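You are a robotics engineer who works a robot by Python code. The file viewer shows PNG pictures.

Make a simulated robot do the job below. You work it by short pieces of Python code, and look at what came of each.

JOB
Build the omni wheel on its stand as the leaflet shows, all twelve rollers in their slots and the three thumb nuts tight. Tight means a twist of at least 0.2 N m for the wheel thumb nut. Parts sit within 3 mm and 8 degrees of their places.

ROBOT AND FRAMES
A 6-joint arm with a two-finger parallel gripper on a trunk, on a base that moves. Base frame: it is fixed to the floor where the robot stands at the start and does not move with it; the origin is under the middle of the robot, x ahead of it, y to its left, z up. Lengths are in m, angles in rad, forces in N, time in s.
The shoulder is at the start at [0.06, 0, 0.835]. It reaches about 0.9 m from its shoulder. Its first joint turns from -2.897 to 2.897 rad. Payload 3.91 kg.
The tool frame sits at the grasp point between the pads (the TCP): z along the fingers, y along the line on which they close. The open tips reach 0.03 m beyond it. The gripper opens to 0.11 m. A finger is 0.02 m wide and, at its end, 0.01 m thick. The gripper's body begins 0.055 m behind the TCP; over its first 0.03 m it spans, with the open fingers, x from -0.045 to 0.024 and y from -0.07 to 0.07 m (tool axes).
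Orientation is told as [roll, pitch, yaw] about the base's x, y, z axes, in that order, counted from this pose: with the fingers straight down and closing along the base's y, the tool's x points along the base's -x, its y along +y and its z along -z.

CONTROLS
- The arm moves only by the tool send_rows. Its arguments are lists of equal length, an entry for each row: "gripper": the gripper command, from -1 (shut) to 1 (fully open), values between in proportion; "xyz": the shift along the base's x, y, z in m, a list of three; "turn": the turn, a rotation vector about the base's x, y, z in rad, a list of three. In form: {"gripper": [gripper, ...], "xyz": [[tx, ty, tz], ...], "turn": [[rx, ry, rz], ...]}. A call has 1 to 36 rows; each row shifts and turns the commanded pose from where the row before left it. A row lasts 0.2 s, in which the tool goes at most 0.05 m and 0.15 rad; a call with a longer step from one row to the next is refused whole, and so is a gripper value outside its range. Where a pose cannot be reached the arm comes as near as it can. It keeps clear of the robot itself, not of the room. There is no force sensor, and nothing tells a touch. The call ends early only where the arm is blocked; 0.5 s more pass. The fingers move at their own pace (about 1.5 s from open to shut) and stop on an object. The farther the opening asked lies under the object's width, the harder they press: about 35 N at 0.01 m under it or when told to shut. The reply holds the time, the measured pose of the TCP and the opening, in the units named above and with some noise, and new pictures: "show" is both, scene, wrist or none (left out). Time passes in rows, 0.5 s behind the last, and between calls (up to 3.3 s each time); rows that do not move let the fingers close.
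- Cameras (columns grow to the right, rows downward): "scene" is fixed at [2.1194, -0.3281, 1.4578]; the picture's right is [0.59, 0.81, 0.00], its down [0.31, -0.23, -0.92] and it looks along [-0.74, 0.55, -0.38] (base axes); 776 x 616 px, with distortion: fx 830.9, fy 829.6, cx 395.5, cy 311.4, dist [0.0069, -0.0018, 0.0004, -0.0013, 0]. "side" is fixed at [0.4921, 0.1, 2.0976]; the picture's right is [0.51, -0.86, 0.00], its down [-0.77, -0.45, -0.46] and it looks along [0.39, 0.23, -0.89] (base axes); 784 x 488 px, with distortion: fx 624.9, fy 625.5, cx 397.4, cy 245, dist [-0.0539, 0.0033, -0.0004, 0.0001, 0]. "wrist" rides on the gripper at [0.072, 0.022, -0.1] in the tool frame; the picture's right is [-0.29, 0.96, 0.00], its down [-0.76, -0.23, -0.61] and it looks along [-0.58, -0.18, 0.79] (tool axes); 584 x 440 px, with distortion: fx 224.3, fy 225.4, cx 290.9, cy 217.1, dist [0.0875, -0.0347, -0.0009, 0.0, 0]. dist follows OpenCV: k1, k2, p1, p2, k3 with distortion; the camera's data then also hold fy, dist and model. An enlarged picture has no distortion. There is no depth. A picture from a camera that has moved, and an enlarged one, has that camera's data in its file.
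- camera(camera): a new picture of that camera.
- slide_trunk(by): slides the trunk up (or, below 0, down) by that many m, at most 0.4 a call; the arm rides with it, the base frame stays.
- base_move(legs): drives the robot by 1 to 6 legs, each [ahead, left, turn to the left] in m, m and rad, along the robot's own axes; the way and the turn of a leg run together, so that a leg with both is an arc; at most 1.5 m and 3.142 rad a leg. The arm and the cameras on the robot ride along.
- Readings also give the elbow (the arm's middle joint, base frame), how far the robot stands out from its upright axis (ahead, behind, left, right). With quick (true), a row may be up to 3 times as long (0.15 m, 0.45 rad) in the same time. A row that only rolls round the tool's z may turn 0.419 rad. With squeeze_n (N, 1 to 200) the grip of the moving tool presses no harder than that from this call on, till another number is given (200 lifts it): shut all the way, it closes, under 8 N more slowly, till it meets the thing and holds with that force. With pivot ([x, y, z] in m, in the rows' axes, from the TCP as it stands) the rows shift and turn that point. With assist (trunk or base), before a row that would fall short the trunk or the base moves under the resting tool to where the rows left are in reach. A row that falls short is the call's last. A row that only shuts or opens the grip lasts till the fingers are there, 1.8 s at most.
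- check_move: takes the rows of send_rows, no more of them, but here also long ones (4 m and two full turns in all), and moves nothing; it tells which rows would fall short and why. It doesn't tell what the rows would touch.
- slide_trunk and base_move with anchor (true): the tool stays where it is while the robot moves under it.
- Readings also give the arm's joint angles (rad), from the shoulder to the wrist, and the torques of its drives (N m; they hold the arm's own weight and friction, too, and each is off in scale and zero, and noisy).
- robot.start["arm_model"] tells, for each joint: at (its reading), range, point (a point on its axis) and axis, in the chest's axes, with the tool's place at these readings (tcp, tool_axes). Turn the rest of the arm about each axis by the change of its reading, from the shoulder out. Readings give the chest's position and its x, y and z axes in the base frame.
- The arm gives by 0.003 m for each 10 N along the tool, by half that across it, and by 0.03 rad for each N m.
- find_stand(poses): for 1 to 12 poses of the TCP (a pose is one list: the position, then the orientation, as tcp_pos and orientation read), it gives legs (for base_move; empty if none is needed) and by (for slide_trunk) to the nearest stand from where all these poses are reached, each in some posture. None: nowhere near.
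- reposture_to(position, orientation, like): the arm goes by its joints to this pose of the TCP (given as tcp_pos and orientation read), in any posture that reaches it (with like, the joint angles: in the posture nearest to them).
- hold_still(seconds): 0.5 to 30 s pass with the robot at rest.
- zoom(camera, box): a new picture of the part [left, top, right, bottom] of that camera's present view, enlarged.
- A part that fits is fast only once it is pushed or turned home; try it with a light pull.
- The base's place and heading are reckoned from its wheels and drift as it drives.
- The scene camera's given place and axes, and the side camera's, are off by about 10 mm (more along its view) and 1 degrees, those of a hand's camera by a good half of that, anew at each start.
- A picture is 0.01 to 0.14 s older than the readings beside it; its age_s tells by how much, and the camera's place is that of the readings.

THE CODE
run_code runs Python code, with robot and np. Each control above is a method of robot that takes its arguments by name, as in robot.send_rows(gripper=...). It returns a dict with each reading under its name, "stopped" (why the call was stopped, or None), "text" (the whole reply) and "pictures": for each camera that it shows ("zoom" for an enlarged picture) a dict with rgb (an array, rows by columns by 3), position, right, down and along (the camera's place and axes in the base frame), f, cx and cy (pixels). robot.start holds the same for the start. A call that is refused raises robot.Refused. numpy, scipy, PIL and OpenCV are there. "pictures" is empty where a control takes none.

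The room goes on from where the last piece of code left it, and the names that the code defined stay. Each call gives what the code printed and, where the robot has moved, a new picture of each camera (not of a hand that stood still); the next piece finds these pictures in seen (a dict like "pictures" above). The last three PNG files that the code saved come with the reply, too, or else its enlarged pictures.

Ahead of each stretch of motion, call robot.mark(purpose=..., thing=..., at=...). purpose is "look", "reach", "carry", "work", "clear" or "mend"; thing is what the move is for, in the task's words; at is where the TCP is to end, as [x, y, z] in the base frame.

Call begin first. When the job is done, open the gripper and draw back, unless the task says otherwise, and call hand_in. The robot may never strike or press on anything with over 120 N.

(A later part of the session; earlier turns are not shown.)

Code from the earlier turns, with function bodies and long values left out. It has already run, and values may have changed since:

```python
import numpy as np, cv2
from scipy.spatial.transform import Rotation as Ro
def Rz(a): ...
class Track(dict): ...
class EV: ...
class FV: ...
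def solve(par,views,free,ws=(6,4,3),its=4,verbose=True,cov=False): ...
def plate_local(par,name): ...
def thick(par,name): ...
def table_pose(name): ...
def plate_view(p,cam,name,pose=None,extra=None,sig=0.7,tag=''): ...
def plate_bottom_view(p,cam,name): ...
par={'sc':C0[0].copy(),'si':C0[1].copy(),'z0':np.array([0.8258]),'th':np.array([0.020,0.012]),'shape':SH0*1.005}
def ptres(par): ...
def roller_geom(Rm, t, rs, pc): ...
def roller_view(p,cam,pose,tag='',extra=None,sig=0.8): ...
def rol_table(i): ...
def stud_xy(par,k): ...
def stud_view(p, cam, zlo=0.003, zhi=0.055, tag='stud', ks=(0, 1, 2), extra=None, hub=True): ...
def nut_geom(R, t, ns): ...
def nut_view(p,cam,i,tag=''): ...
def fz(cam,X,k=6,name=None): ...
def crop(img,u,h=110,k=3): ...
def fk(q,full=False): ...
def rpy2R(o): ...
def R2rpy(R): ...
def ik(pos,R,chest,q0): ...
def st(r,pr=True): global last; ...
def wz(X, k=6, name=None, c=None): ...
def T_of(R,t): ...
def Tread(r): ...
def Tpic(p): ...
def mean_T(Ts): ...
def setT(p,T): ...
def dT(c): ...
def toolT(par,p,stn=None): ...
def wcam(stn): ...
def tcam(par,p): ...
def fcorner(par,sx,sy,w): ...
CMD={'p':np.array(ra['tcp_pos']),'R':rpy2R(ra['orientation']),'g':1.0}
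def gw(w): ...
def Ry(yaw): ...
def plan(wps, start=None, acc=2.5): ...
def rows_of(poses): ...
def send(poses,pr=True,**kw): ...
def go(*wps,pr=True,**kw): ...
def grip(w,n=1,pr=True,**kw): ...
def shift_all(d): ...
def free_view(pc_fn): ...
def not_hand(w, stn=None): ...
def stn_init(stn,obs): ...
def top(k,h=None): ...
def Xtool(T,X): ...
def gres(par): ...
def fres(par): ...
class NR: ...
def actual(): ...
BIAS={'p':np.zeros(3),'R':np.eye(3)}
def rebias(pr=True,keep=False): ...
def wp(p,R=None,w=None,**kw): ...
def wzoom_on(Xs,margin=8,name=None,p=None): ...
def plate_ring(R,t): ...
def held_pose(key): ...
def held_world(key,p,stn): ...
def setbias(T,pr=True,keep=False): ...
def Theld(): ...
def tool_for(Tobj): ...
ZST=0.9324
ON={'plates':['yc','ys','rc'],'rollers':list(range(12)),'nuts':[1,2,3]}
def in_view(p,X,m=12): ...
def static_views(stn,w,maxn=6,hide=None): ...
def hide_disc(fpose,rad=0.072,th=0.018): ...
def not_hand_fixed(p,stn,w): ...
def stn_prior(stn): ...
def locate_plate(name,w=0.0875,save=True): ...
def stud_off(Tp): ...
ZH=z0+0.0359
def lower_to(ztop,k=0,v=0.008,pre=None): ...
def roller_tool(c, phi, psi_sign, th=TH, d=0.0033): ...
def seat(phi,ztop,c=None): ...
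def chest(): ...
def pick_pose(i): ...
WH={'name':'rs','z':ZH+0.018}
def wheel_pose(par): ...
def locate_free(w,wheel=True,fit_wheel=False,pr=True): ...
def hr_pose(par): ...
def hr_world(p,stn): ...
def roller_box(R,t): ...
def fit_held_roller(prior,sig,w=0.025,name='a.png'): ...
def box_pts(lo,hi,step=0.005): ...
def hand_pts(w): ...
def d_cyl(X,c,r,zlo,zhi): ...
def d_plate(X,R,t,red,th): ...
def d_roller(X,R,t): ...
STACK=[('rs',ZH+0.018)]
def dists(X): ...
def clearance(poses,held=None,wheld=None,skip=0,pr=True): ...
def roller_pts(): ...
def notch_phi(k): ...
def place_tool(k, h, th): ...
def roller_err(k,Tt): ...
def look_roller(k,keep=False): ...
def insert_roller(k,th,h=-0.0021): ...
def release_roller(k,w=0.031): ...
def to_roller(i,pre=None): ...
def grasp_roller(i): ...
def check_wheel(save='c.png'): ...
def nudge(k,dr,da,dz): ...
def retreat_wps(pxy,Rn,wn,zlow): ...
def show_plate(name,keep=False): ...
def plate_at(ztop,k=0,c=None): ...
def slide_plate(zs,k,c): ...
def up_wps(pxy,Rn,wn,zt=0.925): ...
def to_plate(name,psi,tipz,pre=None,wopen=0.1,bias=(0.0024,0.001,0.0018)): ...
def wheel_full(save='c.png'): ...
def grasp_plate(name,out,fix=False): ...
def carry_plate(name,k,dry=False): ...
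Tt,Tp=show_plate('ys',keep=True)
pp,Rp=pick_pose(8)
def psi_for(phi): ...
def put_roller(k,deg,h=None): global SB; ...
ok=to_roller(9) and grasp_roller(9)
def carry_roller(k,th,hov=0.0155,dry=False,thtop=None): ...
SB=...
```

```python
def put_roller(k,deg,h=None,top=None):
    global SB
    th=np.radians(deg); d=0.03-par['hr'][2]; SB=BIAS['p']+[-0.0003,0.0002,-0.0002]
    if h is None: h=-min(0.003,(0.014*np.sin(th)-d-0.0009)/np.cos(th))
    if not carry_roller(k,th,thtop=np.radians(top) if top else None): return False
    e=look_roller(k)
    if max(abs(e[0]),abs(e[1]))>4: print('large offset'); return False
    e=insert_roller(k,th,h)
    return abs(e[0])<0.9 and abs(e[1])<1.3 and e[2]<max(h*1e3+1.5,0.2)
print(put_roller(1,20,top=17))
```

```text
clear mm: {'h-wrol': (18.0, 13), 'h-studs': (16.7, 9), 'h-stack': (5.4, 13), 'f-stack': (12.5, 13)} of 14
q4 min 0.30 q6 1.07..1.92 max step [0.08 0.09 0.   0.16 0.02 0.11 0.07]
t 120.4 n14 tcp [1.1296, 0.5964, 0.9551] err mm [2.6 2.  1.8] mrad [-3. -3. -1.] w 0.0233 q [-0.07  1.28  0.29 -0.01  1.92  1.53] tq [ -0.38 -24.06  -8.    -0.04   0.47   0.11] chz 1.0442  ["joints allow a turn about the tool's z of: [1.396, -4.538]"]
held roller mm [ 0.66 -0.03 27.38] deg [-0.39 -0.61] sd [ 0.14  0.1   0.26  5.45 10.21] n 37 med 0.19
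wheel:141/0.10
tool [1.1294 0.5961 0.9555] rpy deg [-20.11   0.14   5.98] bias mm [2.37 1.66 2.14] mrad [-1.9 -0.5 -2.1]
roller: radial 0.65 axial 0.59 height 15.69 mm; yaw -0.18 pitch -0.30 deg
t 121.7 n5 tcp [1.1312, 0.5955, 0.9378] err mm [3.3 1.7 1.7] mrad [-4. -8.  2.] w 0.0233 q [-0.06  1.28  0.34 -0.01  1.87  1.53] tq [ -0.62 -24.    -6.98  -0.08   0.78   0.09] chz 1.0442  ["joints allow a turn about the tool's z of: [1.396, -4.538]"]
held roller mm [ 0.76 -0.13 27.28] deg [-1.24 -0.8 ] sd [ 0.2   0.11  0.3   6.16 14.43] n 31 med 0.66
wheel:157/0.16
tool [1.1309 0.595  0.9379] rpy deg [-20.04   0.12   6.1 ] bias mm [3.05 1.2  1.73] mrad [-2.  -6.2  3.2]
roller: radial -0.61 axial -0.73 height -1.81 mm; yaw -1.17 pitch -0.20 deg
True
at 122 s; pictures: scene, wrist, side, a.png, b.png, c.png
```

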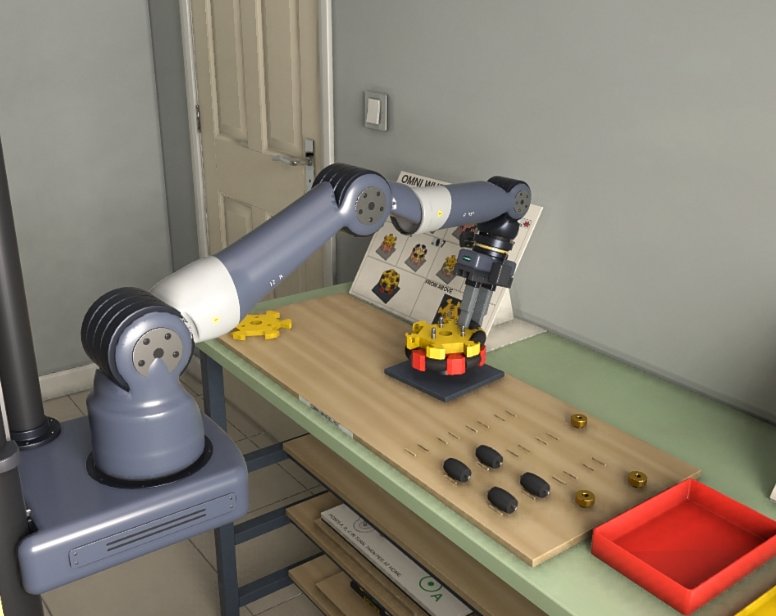

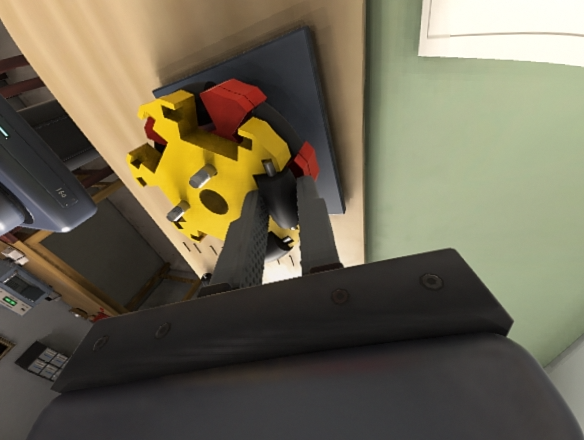

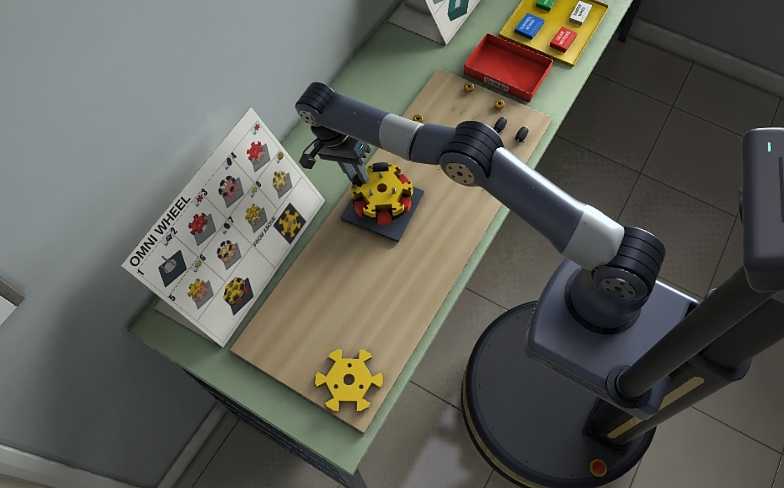

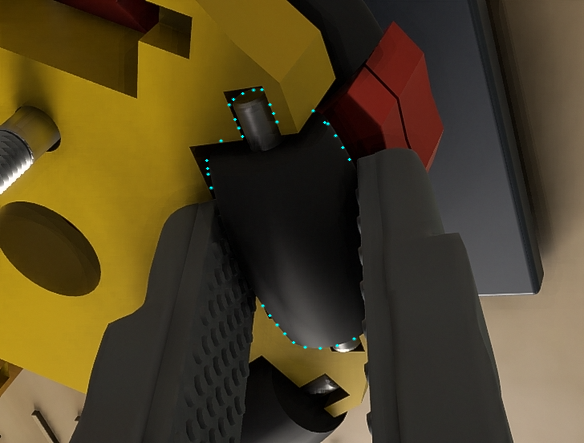

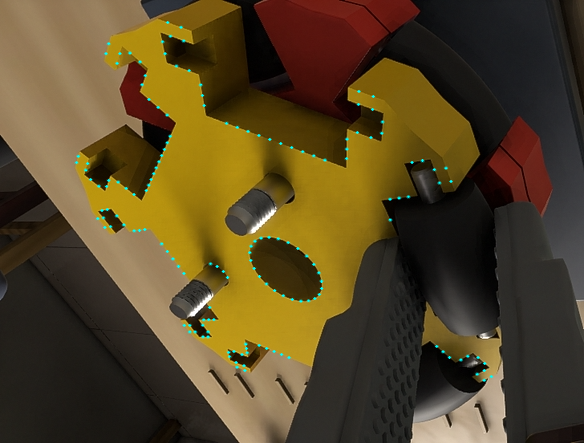

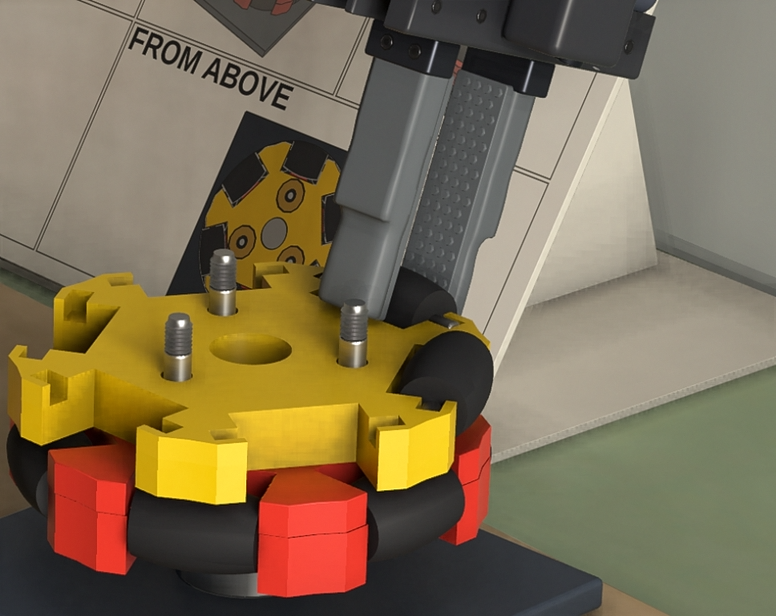

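```python
release_roller(1)
def retreat_wps(pxy,Rn,wn,zlow):
    p0=CMD['p']+BIAS['p']; zt=CMD['R'][:,2]; p1=p0-0.04*zt; c=par['wl'][:2]
    d=pxy-p1[:2]; s=np.clip((c-p1[:2])@d/(d@d),0,1); near=np.linalg.norm(p1[:2]+s*d-c)<0.085
    zc_=max(p1[2]+0.005,ZST+0.052 if near else 0)
    Rm=lambda u:Ro.from_rotvec(u*Ro.from_matrix(Rn@CMD['R'].T).as_rotvec()).as_matrix()@CMD['R']
    if not near: return [dict(p=p1-BIAS['p'],v=0.03,b=0.014)],max(zlow,zc_-0.04)
    pa=p0-0.014*zt; pb=np.r_[pa[:2],zc_-0.003]; d=pxy-pb[:2]
    return [dict(p=pa-BIAS['p'],v=0.025,b=0.007),dict(p=pb-BIAS['p'],R=Rm(0.2),v=0.035,b=0.014),dict(p=np.r_[pb[:2]+0.5*d,zc_]-BIAS['p'],R=Rm(0.6),g=(CMD['g']+gw(wn))/2,b=0.05)],max(zlow,zc_-0.05)
PB=np.array([0.003,0.0008,0.0021])
ok=to_roller(10) and grasp_roller(10)
if ok:
    check_wheel(None); ok=put_roller(2,31)
print(ok)
```

```text
t 122.3 n1 tcp [1.1313, 0.5957, 0.9379] err mm [3.4 1.9 1.8] mrad [-1. -2. -2.] w 0.0312 q [-0.06  1.28  0.34 -0.01  1.87  1.53] tq [ -0.65 -24.39  -7.85  -0.06   0.45   0.1 ] chz 1.0442  ["joints allow a turn about the tool's z of: [1.396, -4.538]"]
clear mm: {'f-stack': (15.2, 1), 'f-wrol': (8.9, 1), 'f-rollers': (7.5, 14), 'f-board': (9.3, 14)} of 15
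t 125.6 n15 tcp [1.4869, 0.3969, 0.8694] err mm [1.5 0.4 0.1] mrad [-3. -1. -2.] w 0.0405 q [ 0.67  0.89  1.31 -0.    0.94  0.9 ] tq [ -0.74 -19.02  -6.35  -0.04  -0.02   0.13] chz 1.0447  ["joints allow a turn about the tool's z of: [2.094, -3.84]"]
tool [1.4881 0.3968 0.8695] rpy deg [-0.21  0.11  0.59] bias mm [2.67 0.3  0.21] mrad [-3.6  1.9 -2.7]
off mm [-0.33 -0.5  -1.89]
t 126.3 n2 tcp [1.4882, 0.3981, 0.8724] err mm [2.4 1.1 1.2] mrad [-4.  1. -2.] w 0.0231 q [ 0.66  0.89  1.31 -0.    0.95  0.9 ] tq [ -0.15 -18.8   -6.32  -0.02  -0.08   0.09] chz 1.0447  ["joints allow a turn about the tool's z of: [2.094, -3.84]"]
w 0.0231 expected [-0.18  0.02 27.47]
held roller mm [-0.06  0.04 27.5 ] deg [-0.17 -0.07] sd [0.09 0.07 0.13 4.09 5.91] n 33 med 0.12
wheel [1.1368 0.5283 0.6362 0.9141] rollers (radial, axial, height) [(0, [-0.5, -0.5, -3.8]), (1, [-0.1, -0.7, -3.8])]
clear mm: {'f-studs': (7.3, 14), 'h-studs': (7.4, 12), 'f-stack': (11.6, 14), 'h-stack': (5.7, 14), 'h-wrol': (18.0, 14)} of 15
q4 min 0.63 q6 0.97..1.76 max step [0.11 0.09 0.   0.15 0.06 0.1  0.07]
t 129.8 n15 tcp [1.0708, 0.5575, 0.9527] err mm [ 2.4  1.  -0.1] mrad [ 5. -3. -2.] w 0.0231 q [-0.31  1.13  0.65 -0.4   1.73  0.74] tq [ -0.15 -23.44  -7.53  -0.42   0.39   0.1 ] chz 1.0441  ["joints allow a turn about the tool's z of: [2.269, -3.665]"]
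held roller mm [-0.02  0.03 27.52] deg [-0.17 -0.23] sd [0.15 0.1  0.26 4.67 7.85] n 36 med 0.2
wheel:134/0.17
tool [1.07   0.5578 0.9534] rpy deg [-31.13  -0.25  66.15] bias mm [1.53 1.31 0.58] mrad [ 2.6 -3.6 -2. ]
roller: radial 0.86 axial -0.38 height 15.73 mm; yaw 0.03 pitch -0.36 deg
t 131.1 n5 tcp [1.0708, 0.5579, 0.9354] err mm [1.6 2.  1.3] mrad [-1. -3. -3.] w 0.0231 q [-0.3   1.15  0.66 -0.4   1.7   0.74] tq [ -0.03 -22.96  -7.77  -0.43   0.46   0.05] chz 1.0441  ["joints allow a turn about the tool's z of: [2.269, -3.665]"]
held roller mm [ 0.03  0.05 27.49] deg [-0.12 -0.02] sd [0.17 0.1  0.27 4.9  8.04] n 32 med 0.18
wheel:150/0.20
tool [1.0704 0.5575 0.9357] rpy deg [-31.04   0.26  66.17] bias mm [1.2  1.62 1.54] mrad [ 0.  -3.2 -2.3]
roller: radial 0.44 axial -0.05 height -2.02 mm; yaw 0.17 pitch 0.30 deg
True
at 131 s; pictures: scene, wrist, side, a.png, b.png, c.png
```

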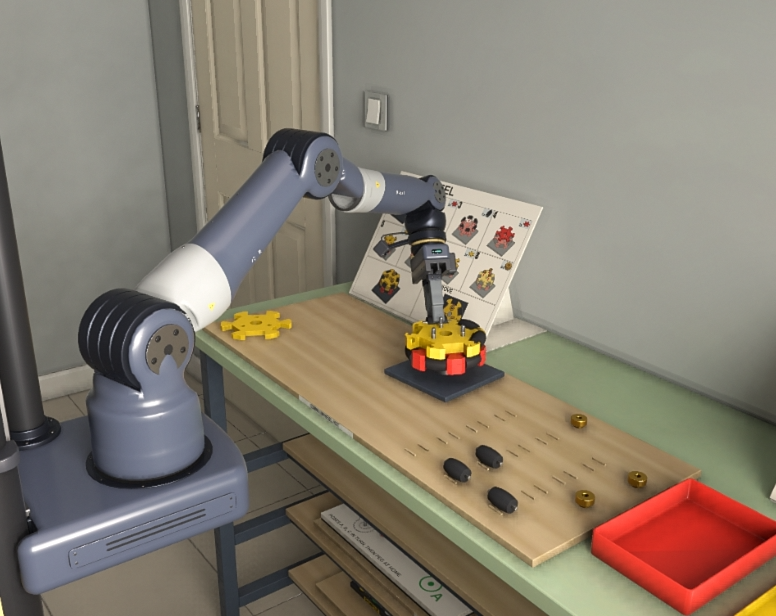

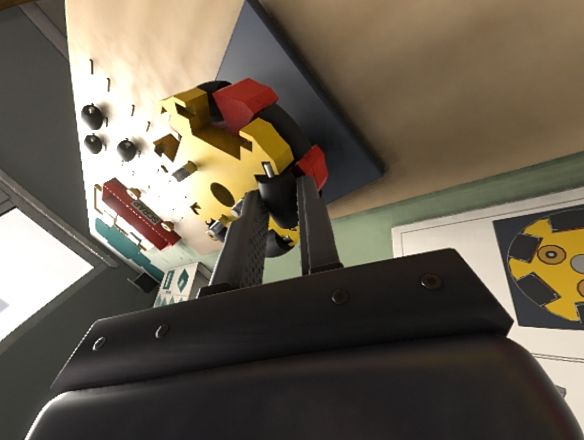

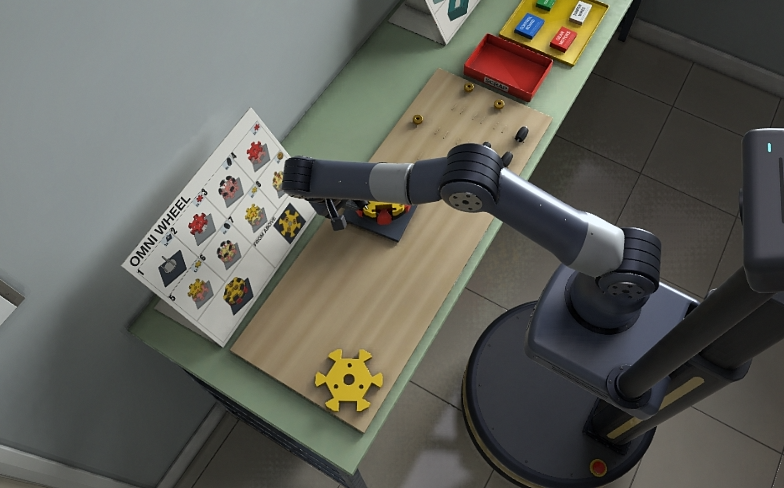

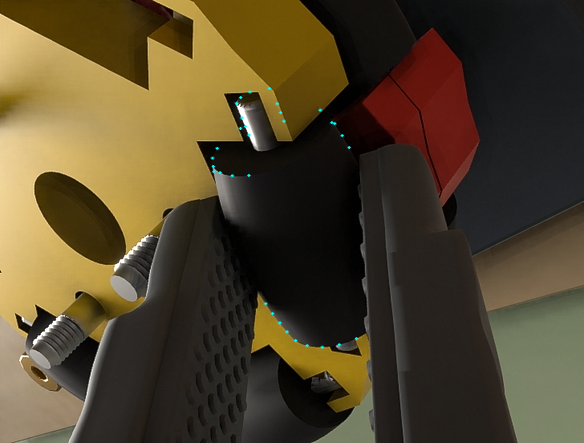

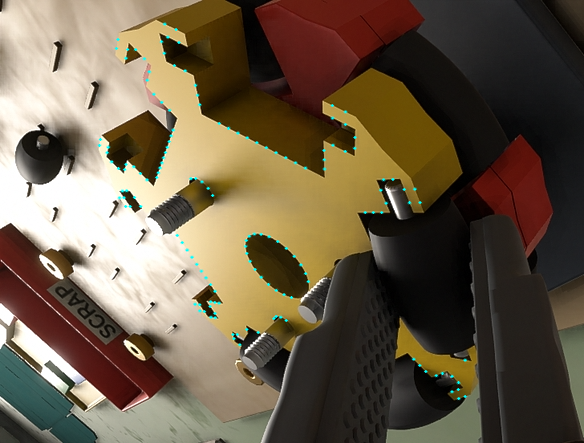

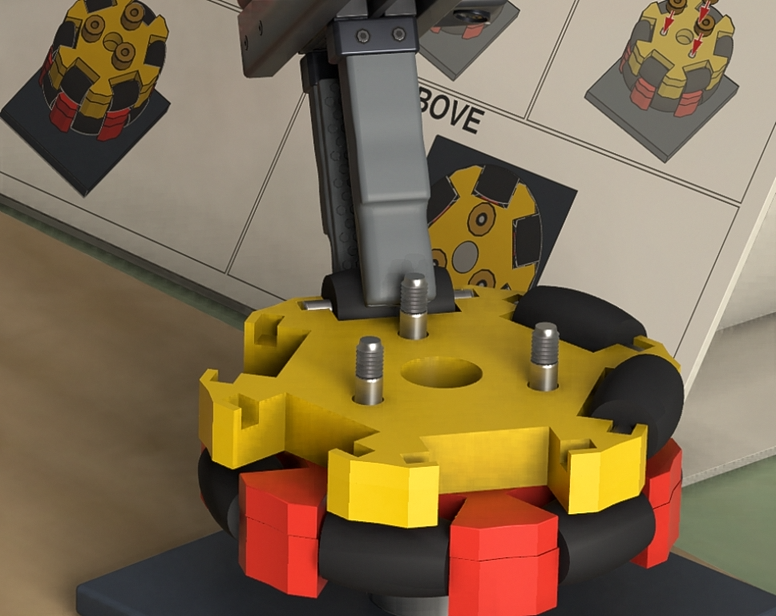

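```python
release_roller(2,0.0295)
PB=np.array([0.0023,0.0007,0.0011])
ok=to_roller(6) and grasp_roller(6)
if ok:
    check_wheel(None); ok=put_roller(5,25)
print(ok)
```

```text
t 131.7 n1 tcp [1.0703, 0.5574, 0.9357] err mm [1.1 1.5 1.6] mrad [-1. -3. -3.] w 0.0291 q [-0.31  1.15  0.66 -0.4   1.7   0.74] tq [ -0.51 -22.84  -7.49  -0.44   0.42   0.11] chz 1.0441  ["joints allow a turn about the tool's z of: [2.269, -3.665]"]
clear mm: {'f-studs': (7.1, 1), 'f-stack': (13.3, 1), 'f-wrol': (5.1, 1), 'f-rollers': (7.5, 14), 'f-board': (9.3, 14)} of 15
t 135.0 n15 tcp [1.3998, 0.3963, 0.8718] err mm [3.7 0.8 1.5] mrad [-1. -0.  2.] w 0.0404 q [0.52 0.79 1.51 0.   0.84 1.04] tq [ -0.63 -17.88  -5.51  -0.07  -0.05   0.12] chz 1.0448  ["joints allow a turn about the tool's z of: [1.92, -4.014]"]
tool [1.3995 0.3971 0.8719] rpy deg [-0.03  0.03  0.81] bias mm [3.31 1.62 1.61] mrad [-0.6  0.4  1.1]
off mm [1.01 0.92 0.51]
t 135.8 n1 tcp [1.4002, 0.3962, 0.8717] err mm [4.1 0.7 1.4] mrad [-1. -2.  2.] w 0.0236 q [ 0.52  0.79  1.51 -0.    0.84  1.04] tq [ -0.31 -17.71  -5.6   -0.01  -0.06   0.11] chz 1.0448  ["joints allow a turn about the tool's z of: [1.92, -4.014]"]
w 0.0236 expected [ 1.33 -0.8  27.45]
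held roller mm [ 1.77 -0.06 27.5 ] deg [-0.1 -0.2] sd [0.09 0.08 0.13 4.37 6.07] n 33 med 0.2
wheel [1.1368 0.5283 0.6361 0.9141] rollers (radial, axial, height) [(0, [-0.6, -0.5, -3.8]), (1, [-0.1, -0.7, -3.8]), (2, [-0.2, -0.1, -3.8])]
clear mm: {'h-stack': (5.5, 13), 'f-stack': (12.0, 13), 'h-wrol': (18.0, 13)} of 14
q4 min 1.38 q6 0.86..1.05 max step [0.03 0.06 0.   0.03 0.06 0.06 0.12]
t 139.0 n14 tcp [1.2006, 0.5021, 0.9545] err mm [2.6 1.6 1.2] mrad [-9. -2.  1.] w 0.0236 q [ 0.23  0.72  1.38  0.5   1.03 -0.08] tq [ -0.19 -17.82  -6.74   0.39   0.01   0.1 ] chz 1.0448  ["joints allow a turn about the tool's z of: [2.967, -2.793]"]
held roller mm [ 1.92 -0.06 27.36] deg [-0.01 -0.04] sd [0.14 0.1  0.25 4.23 5.46] n 42 med 0.1
wheel:168/0.16
tool [1.2008 0.5023 0.955 ] rpy deg [24.83  0.57 66.52] bias mm [2.85 1.82 1.69] mrad [-6.8 -0.3  1.4]
roller: radial -0.33 axial -0.44 height 16.06 mm; yaw -0.06 pitch -0.53 deg
t 140.5 n5 tcp [1.2024, 0.5018, 0.9354] err mm [4.  1.3 1. ] mrad [-6. -0.  2.] w 0.0236 q [ 0.23  0.75  1.4   0.53  0.98 -0.12] tq [ -0.64 -17.24  -6.69   0.32  -0.01   0.17] chz 1.0448  ["joints allow a turn about the tool's z of: [3.142, -2.793]"]
held roller mm [ 1.84 -0.04 27.37] deg [-0.1  -0.17] sd [0.18 0.1  0.27 4.48 6.49] n 37 med 0.13
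wheel:180/0.16
tool [1.2011 0.5024 0.9356] rpy deg [25.15  0.03 66.46] bias mm [2.64 1.92 1.1 ] mrad [-5.5  2.   1.6]
roller: radial -0.33 axial 0.09 height -3.34 mm; yaw -0.04 pitch 0.16 deg
True
at 141 s; pictures: scene, wrist, side, a.png, b.png, c.png
```

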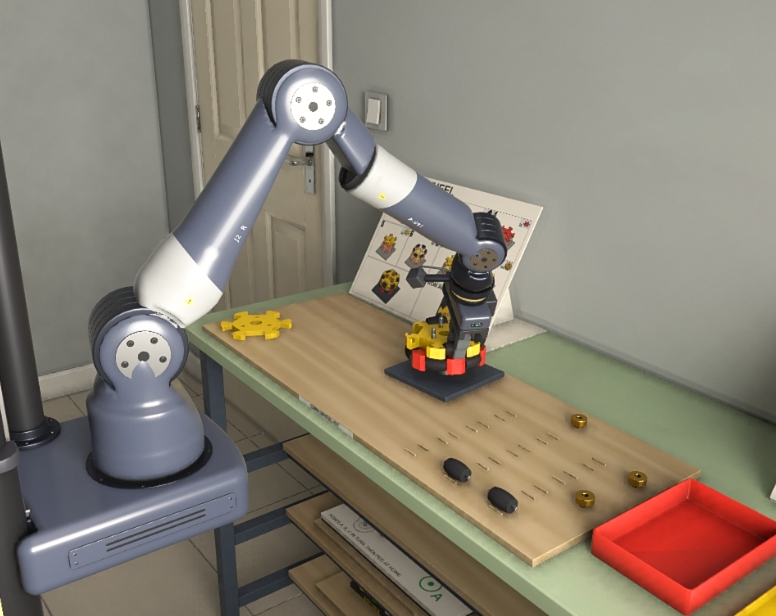

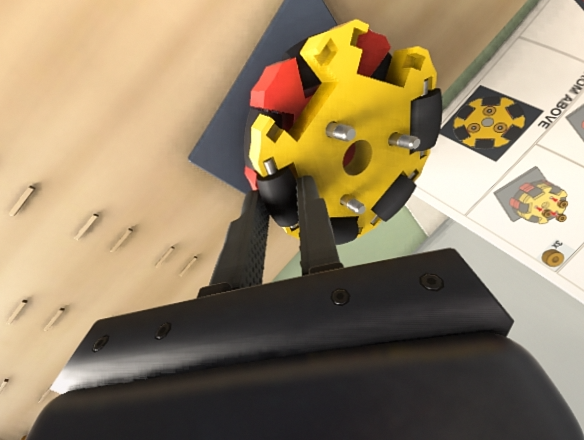

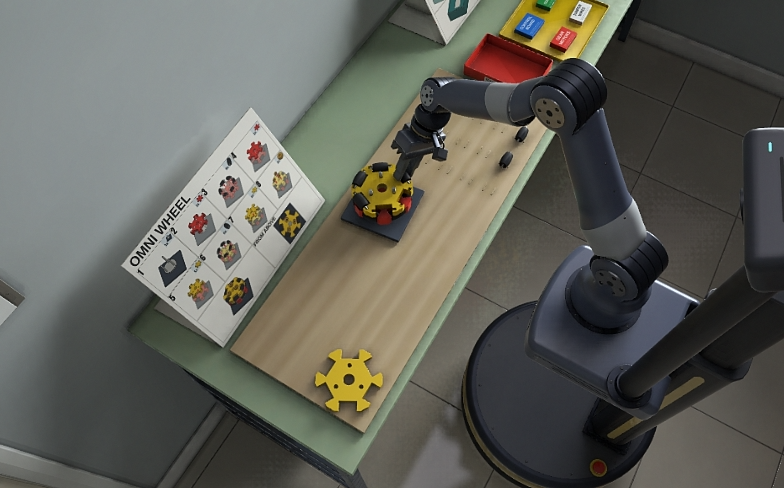

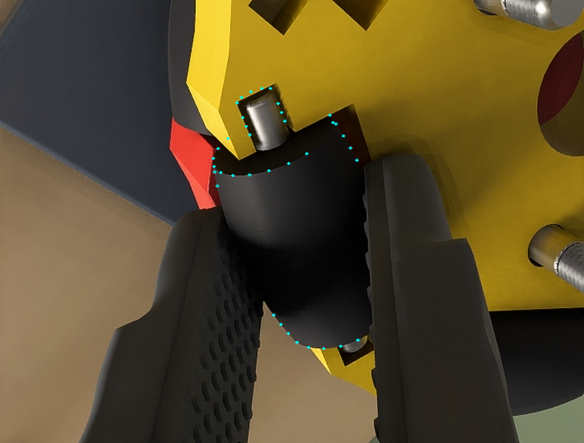

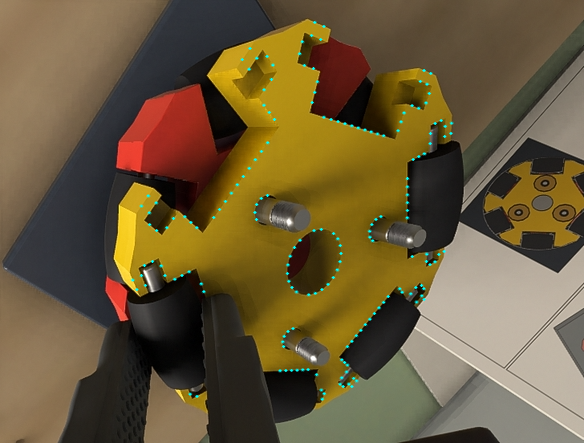

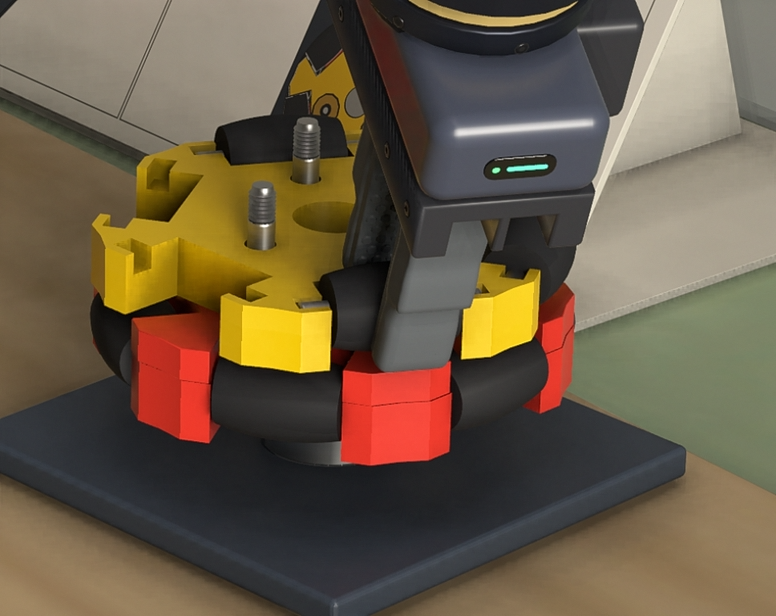

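```python
release_roller(5)
PB=np.array([0.003,0.0013,0.0015])
ok=to_roller(7) and grasp_roller(7)
if ok:
    check_wheel(None); SB=BIAS['p'].copy(); carry_roller(4,np.radians(29),dry=True)
print(ok)
```

```text
t 141.1 n1 tcp [1.2023, 0.5013, 0.9358] err mm [3.9 0.8 1.4] mrad [-6. -0.  4.] w 0.0313 q [ 0.23  0.75  1.4   0.53  0.98 -0.12] tq [ -0.37 -17.59  -6.57   0.35   0.09   0.07] chz 1.0448  ["joints allow a turn about the tool's z of: [3.142, -2.793]"]
clear mm: {'f-stack': (19.9, 1), 'f-wrol': (10.4, 1), 'f-rollers': (7.5, 13), 'f-board': (9.3, 13)} of 14
t 144.2 n14 tcp [1.3987, 0.3346, 0.8715] err mm [ 2.6 -0.3  1.6] mrad [-3.  4. -1.] w 0.0405 q [0.59 0.7  1.7  0.   0.75 0.96] tq [ -0.24 -15.87  -5.15  -0.03  -0.02   0.1 ] chz 1.0448  ["joints allow a turn about the tool's z of: [1.92, -3.84]"]
tool [1.3996 0.3344 0.8709] rpy deg [-0.16  0.19  0.77] bias mm [ 3.48 -0.46  1.01] mrad [-2.9  3.2  0.4]
off mm [ 0.48 -1.76 -0.49]
t 144.9 n2 tcp [1.3982, 0.3369, 0.8724] err mm [2.5 0.3 2. ] mrad [-4.  1.  1.] w 0.0233 q [0.59 0.69 1.7  0.   0.75 0.97] tq [  0.04 -15.25  -5.34   0.05   0.07   0.08] chz 1.0448  ["joints allow a turn about the tool's z of: [1.92, -3.84]"]
w 0.0233 expected [-1.2  -0.88 27.34]
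held roller mm [-1.09  0.01 27.37] deg [-0.05 -0.11] sd [0.09 0.07 0.13 4.18 6.05] n 34 med 0.08
wheel [1.1368 0.5283 0.6365 0.9141] rollers (radial, axial, height) [(0, [-0.5, -0.5, -3.8]), (1, [0.3, -1.4, -4.9]), (2, [-0.2, -0.1, -3.8]), (5, [-0.5, -0.2, -3.9])]
clear mm: {'h-studs': (12.4, 11), 'f-studs': (6.8, 11), 'h-stack': (5.7, 11), 'f-stack': (11.3, 11), 'h-wrol': (17.9, 11)} of 12
q4 min 1.69 q6 0.33..0.89 max step [0.1  0.08 0.   0.04 0.05 0.1  0.1 ]
NOT RUN every row is in reach
True
at 145 s; pictures: scene, wrist, side, a.png
```

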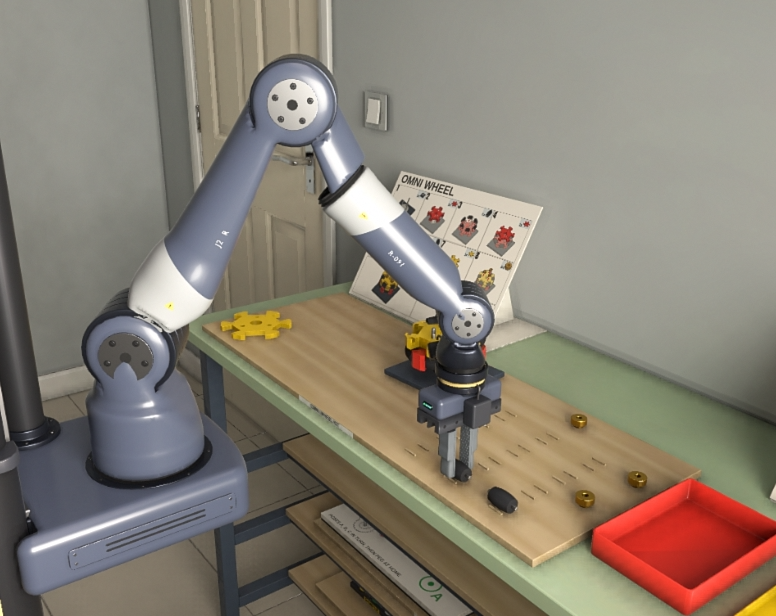

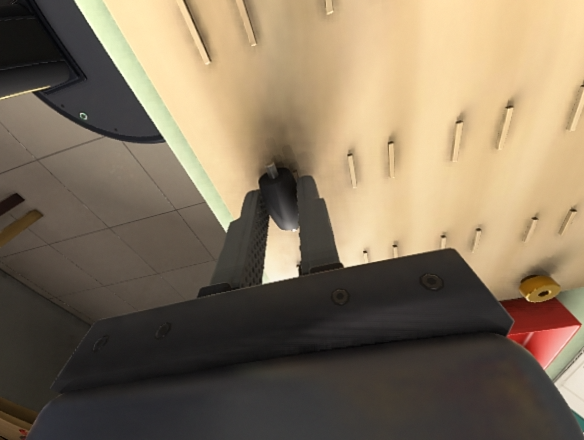

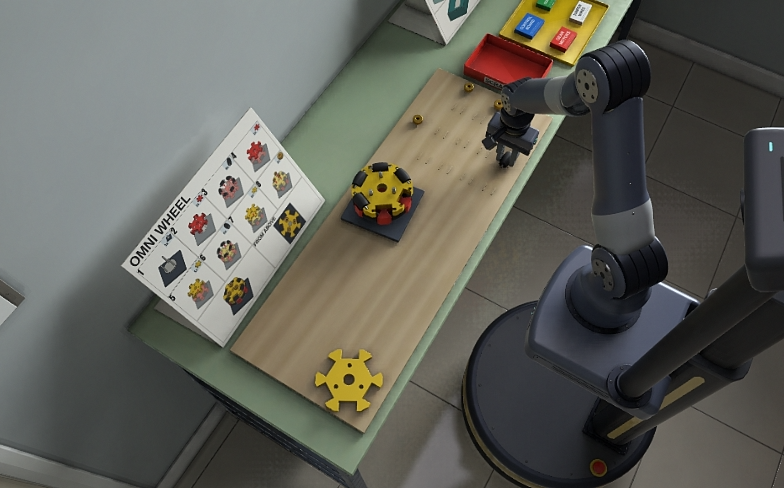

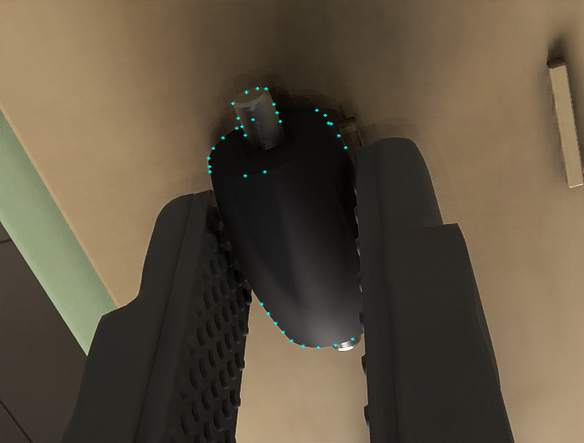

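```python
BIAS['p']=np.array([0.003,0.001,0.0016])
print(put_roller(4,30))
```

```text
clear mm: {'h-studs': (12.4, 10), 'f-studs': (7.2, 11), 'h-stack': (5.8, 11), 'f-stack': (11.1, 11), 'h-wrol': (17.9, 11)} of 12
q4 min 1.68 q6 0.30..0.89 max step [0.1  0.08 0.   0.04 0.05 0.11 0.1 ]
t 147.7 n12 tcp [1.1424, 0.4575, 0.9528] err mm [1.3 1.7 0.9] mrad [-3.  2. -6.] w 0.0233 q [-0.03  0.48  1.84  0.14  0.3   1.38] tq [  0.1  -12.4   -6.     0.09  -0.69   0.08] chz 1.0453  ["joints allow a turn about the tool's z of: [1.571, -4.363]"]
held roller mm [-1.19  0.03 27.4 ] deg [-0.21 -0.23] sd [0.15 0.1  0.26 4.48 6.12] n 38 med 0.13
wheel:159/0.16
tool [1.1432 0.4565 0.9533] rpy deg [29.82  0.31  6.08] bias mm [2.11 0.69 1.45] mrad [-3.6  3.  -7. ]
roller: radial 0.50 axial -0.53 height 15.49 mm; yaw 0.32 pitch -0.01 deg
t 149.2 n5 tcp [1.1429, 0.4578, 0.936] err mm [1.2 1.5 2.6] mrad [-2. -1. -4.] w 0.0233 q [-0.03  0.52  1.86  0.17  0.24  1.33] tq [  0.18 -13.33  -5.66   0.05  -0.67   0.1 ] chz 1.0453  ["joints allow a turn about the tool's z of: [1.745, -4.363]"]
held roller mm [-1.2   0.14 27.43] deg [-0.58 -0.2 ] sd [0.2  0.11 0.29 5.13 7.36] n 28 med 0.12
wheel:162/0.19
tool [1.1431 0.4568 0.9353] rpy deg [30.19 -0.01  6.55] bias mm [1.43 0.58 1.91] mrad [ 0.3 -2.  -4.4]
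roller: radial -0.17 axial -0.58 height -2.46 mm; yaw -0.48 pitch 0.48 deg
True
at 149 s; pictures: scene, wrist, side, a.png, b.png, c.png
```

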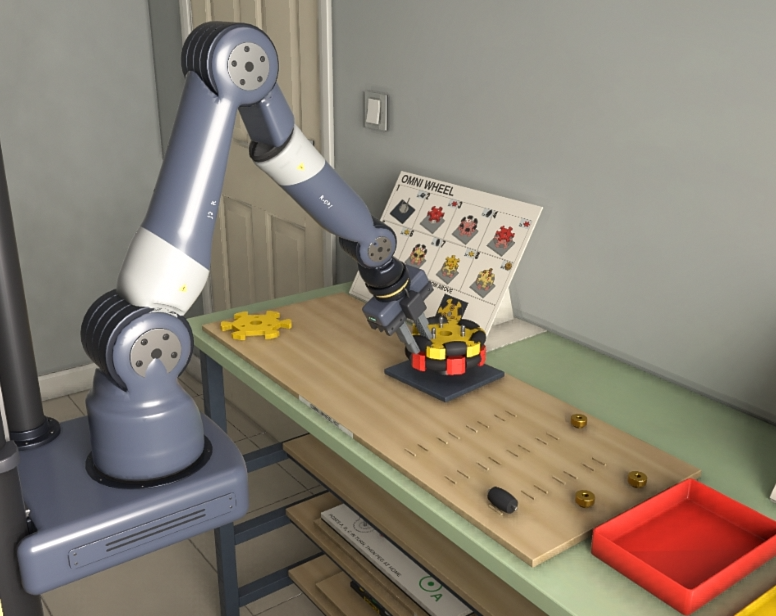

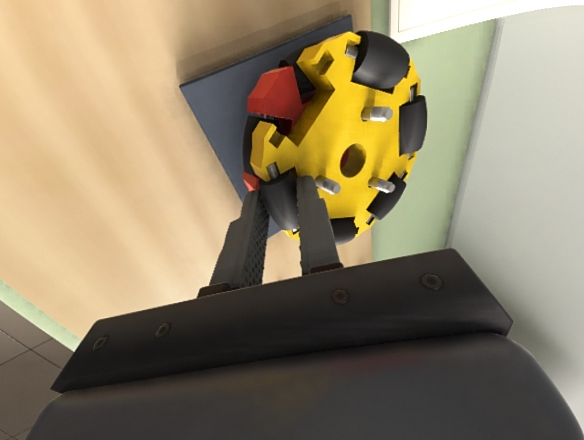

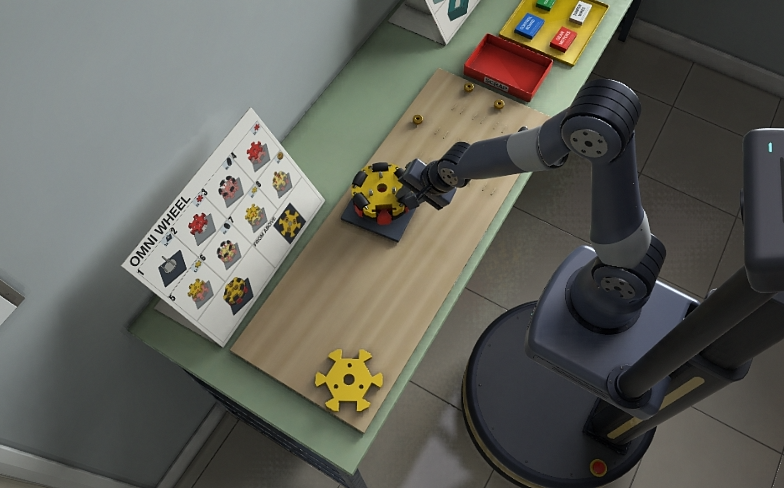

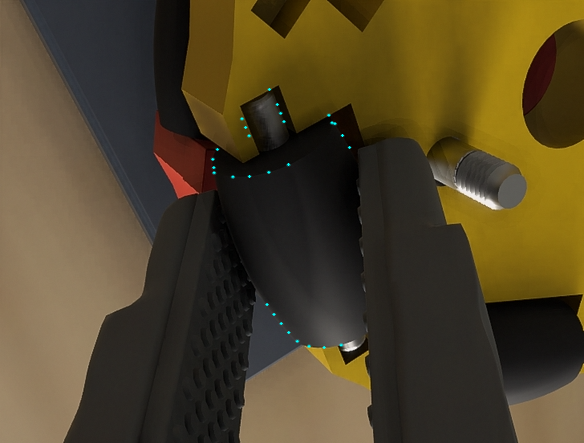

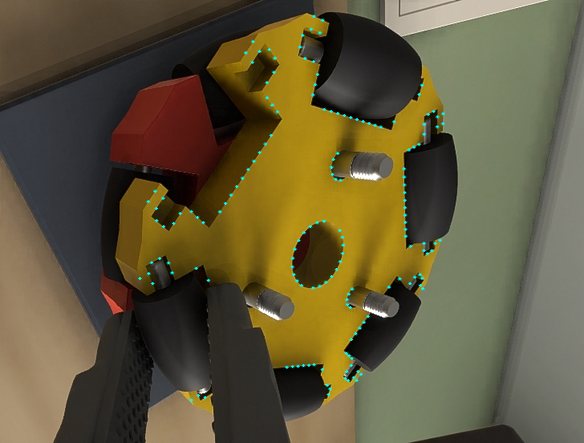

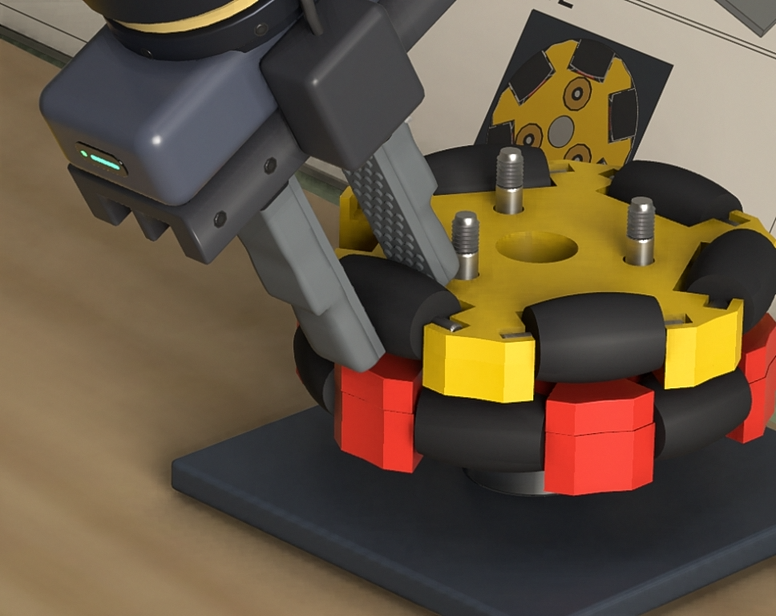

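```python
release_roller(4,0.0295)
PB=np.array([0.0026,0.0006,0.0012])
ok=to_roller(11)
if ok:
    pp,Rp=pick_pose(11); T=locate_free(0.04,wheel=False); off=T[:3,3]-pp; setbias(T); print('off mm',(off*1e3).round(2))
    rows=[(CMD['p'],CMD['R'],gw(0.012))]
    if abs(off[0])>0.003 or abs(off[1])>0.0014 or abs(off[2])>0.0007: rows=[(pp-BIAS['p'],CMD['R'],gw(0.032)),(pp-BIAS['p'],CMD['R'],gw(0.012))]
    r=send(rows); ON['rollers'].remove(11)
    ex=(np.linalg.inv(T_of(BIAS['R']@CMD['R'],CMD['p']+BIAS['p']))@np.r_[rol_table(11)(par)[1],1])[:3]; print(ex*1e3)
    fit_held_roller([ex[0],0,ex[2],0,0],np.array([.0007,.0002,.0005,.02,.01])); ok=0.0215<r['grip_width']<0.026
if ok:
    check_wheel(None); ok=put_roller(3,25)
print(ok)
```

```text
t 149.7 n1 tcp [1.1431, 0.4563, 0.9333] err mm [ 1.4  0.  -0.1] mrad [-3. -2. -3.] w 0.029 q [-0.03  0.52  1.86  0.17  0.24  1.33] tq [ -0.21 -13.08  -6.15  -0.02  -0.54   0.09] chz 1.0453  ["joints allow a turn about the tool's z of: [1.745, -4.363]"]
clear mm: {'f-studs': (12.0, 1), 'f-stack': (17.6, 1), 'f-wrol': (9.0, 1), 'f-rollers': (7.5, 13), 'f-board': (9.3, 13)} of 14
t 153.1 n14 tcp [1.4888, 0.3371, 0.8714] err mm [2.3 0.3 1.2] mrad [ 0. -1. -4.] w 0.0402 q [0.74 0.8  1.49 0.   0.85 0.82] tq [ -0.71 -17.27  -5.54  -0.05   0.01   0.09] chz 1.0443  ["joints allow a turn about the tool's z of: [2.094, -3.84]"]
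r11:61/0.11
stn [-0.0002  0.0006 -0.0008 -0.0001 -0.     -0.0005] sd [0.0001 0.0001 0.0002 0.002  0.0018 0.0014] wl [1.1368 0.5283 0.6365 0.9141]
tool [1.4884 0.337  0.8714] rpy deg [-0.02  0.03  0.54] bias mm [1.96 0.26 1.12] mrad [-0.4  0.6 -3.6]
off mm [-0.64 -0.34 -0.08]
t 153.9 n1 tcp [1.489, 0.3376, 0.872] err mm [2.5 0.8 1.8] mrad [ 2. -3. -4.] w 0.0234 q [0.74 0.8  1.49 0.   0.85 0.82] tq [ -0.32 -16.65  -4.52  -0.03   0.2    0.06] chz 1.0443  ["joints allow a turn about the tool's z of: [2.094, -3.84]"]
[-0.65877254  0.34100203 27.04074445]
held roller mm [ 0.01  0.08 27.51] deg [-0.11  0.02] sd [0.16 0.1  0.29 4.21 6.77] n 35 med 0.24
wheel [1.1368 0.5283 0.637  0.9141] rollers (radial, axial, height) [(0, [-0.6, -0.5, -3.8]), (1, [-0.5, -0.2, -2.9]), (2, [-0.2, -0.1, -3.8]), (5, [-0.5, -0.2, -3.8]), (4, [-0.1, -0.8, -3.8])]
clear mm: {'h-studs': (13.0, 16), 'h-wrol': (17.8, 16), 'h-stack': (5.5, 20), 'f-stack': (12.4, 20)} of 21
q4 min 1.45 q6 0.87..0.99 max step [0.08 0.07 0.   0.03 0.04 0.07 0.08]
t 158.4 n21 tcp [1.0806, 0.4867, 0.9544] err mm [1.4 0.3 0.8] mrad [-2. -5. -3.] w 0.0234 q [-0.34  0.68  1.47 -0.53  0.94  0.01] tq [ -0.65 -16.77  -6.51  -0.47  -0.04   0.12] chz 1.0448  ["joints allow a turn about the tool's z of: [2.967, -2.967]"]
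held roller mm [-0.03  0.07 27.61] deg [-0.13  0.03] sd [0.15 0.1  0.26 3.96 5.35] n 42 med 0.1
wheel:121/0.18
tool [1.0807 0.4866 0.9546] rpy deg [-25.07   0.05 126.19] bias mm [1.48 0.15 0.93] mrad [-0.9 -2.2 -3.8]
roller: radial 0.24 axial 0.20 height 15.43 mm; yaw 0.20 pitch 0.13 deg
t 159.7 n5 tcp [1.0819, 0.4867, 0.936] err mm [2.5 0.  0.6] mrad [-2. -4. -7.] w 0.0234 q [-0.34  0.71  1.48 -0.55  0.9   0.04] tq [ -0.66 -16.97  -6.46  -0.47   0.     0.09] chz 1.0448  ["joints allow a turn about the tool's z of: [2.967, -2.967]"]
held roller mm [-0.07  0.08 27.69] deg [-0.08  0.08] sd [0.18 0.1  0.27 4.76 6.48] n 34 med 0.22
wheel:135/0.20
tool [1.0807 0.4864 0.9364] rpy deg [-25.05   0.04 126.27] bias mm [ 1.34 -0.25  0.96] mrad [-2.2 -4.1 -5.9]
roller: radial 0.30 axial 0.27 height -2.82 mm; yaw 0.19 pitch 0.15 deg
True
at 160 s; pictures: scene, wrist, side, a.png, b.png, c.png
```

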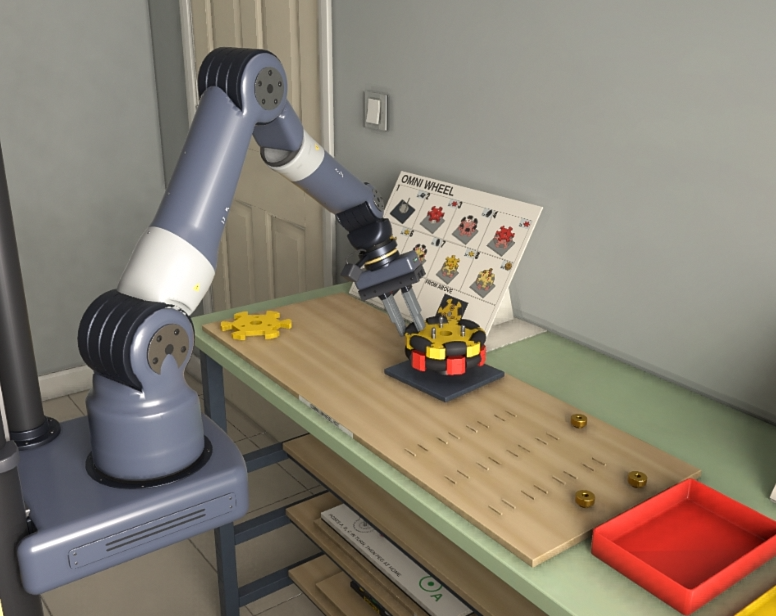

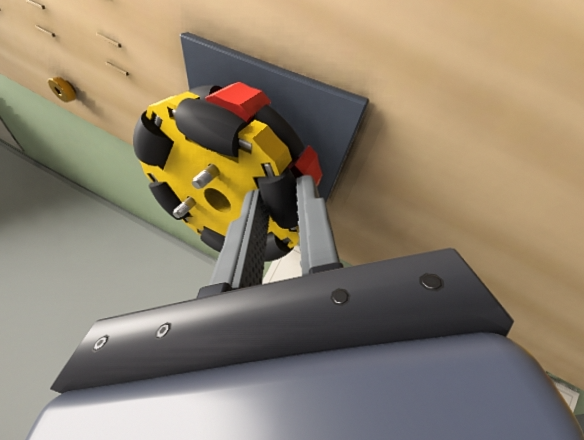

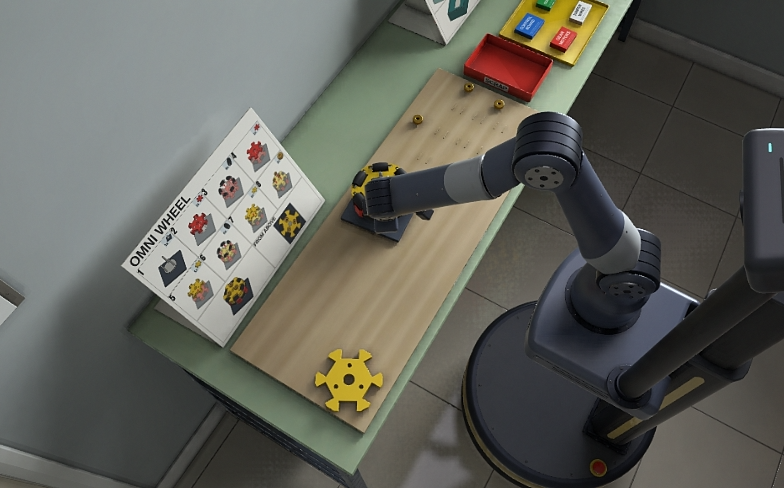

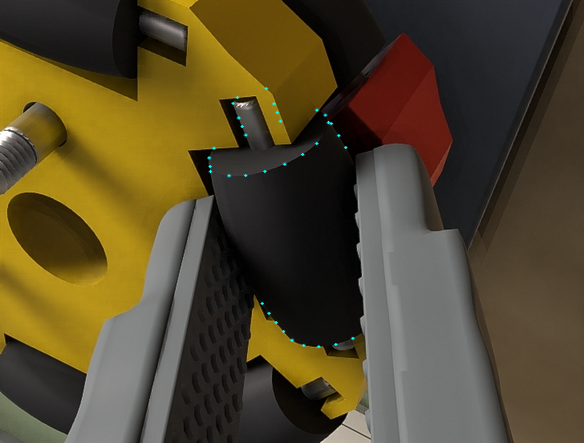

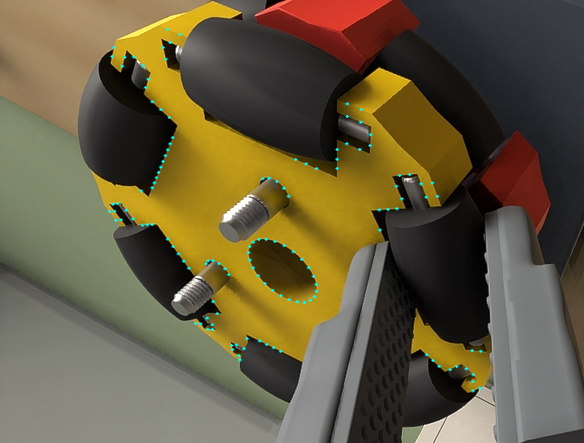

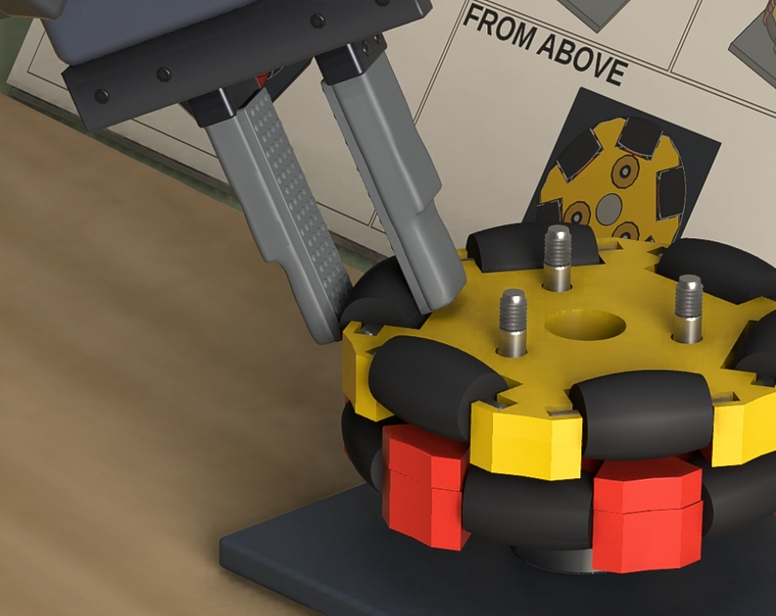

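```python
release_roller(3)
out=to_plate('yc',par['yc'][2]+np.radians(90),0.0053,bias=(0.0015,0.0005,0.0014))
check_wheel()
```

```text
t 160.3 n1 tcp [1.0808, 0.4874, 0.936] err mm [1.4 0.7 0.6] mrad [-2. -5.  1.] w 0.0314 q [-0.34  0.71  1.48 -0.55  0.89  0.03] tq [ -0.02 -17.22  -6.67  -0.32   0.13   0.04] chz 1.0448  ["joints allow a turn about the tool's z of: [2.967, -2.967]"]
clear mm: {'f-stack': (17.8, 1), 'f-wrol': (10.1, 1), 'f-plates': (6.0, 13), 'f-board': (5.3, 13)} of 14
t 163.6 n14 tcp [0.7439, 0.3657, 0.8663] err mm [1.4 0.4 0.3] mrad [ 0.  0. -1.] w 0.1003 q [-0.85  1.    1.11  0.    1.04  0.31] tq [ -0.35 -21.21  -6.51  -0.04  -0.03   0.13] chz 1.0448  ["joints allow a turn about the tool's z of: [2.618, -3.316]"]
yc:173/0.29
stn [ 0.0002 -0.0005 -0.0015  0.     -0.0003  0.0015] sd [0.     0.     0.0001 0.0013 0.0012 0.0008] wl [1.1368 0.5283 0.637  0.9141]
tool [0.7435 0.365  0.8664] rpy deg [ -0.03   0.   120.73] bias mm [ 1.   -0.3   0.36] mrad [ 0.3 -0.5  0.5]
off mm [-0.5  -0.8  -1.04]
wheel [1.1367 0.5284 0.6338 0.9141] rollers (radial, axial, height) [(0, [-0.5, -0.5, -3.8]), (1, [-0.1, -0.7, -3.8]), (2, [-0.2, -0.1, -3.8]), (5, [-0.5, -0.2, -3.8]), (4, [-0.1, -0.8, -3.8]), (3, [0.0, 0.0, -3.8])]
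at 164 s; pictures: scene, wrist, side, c.png
```

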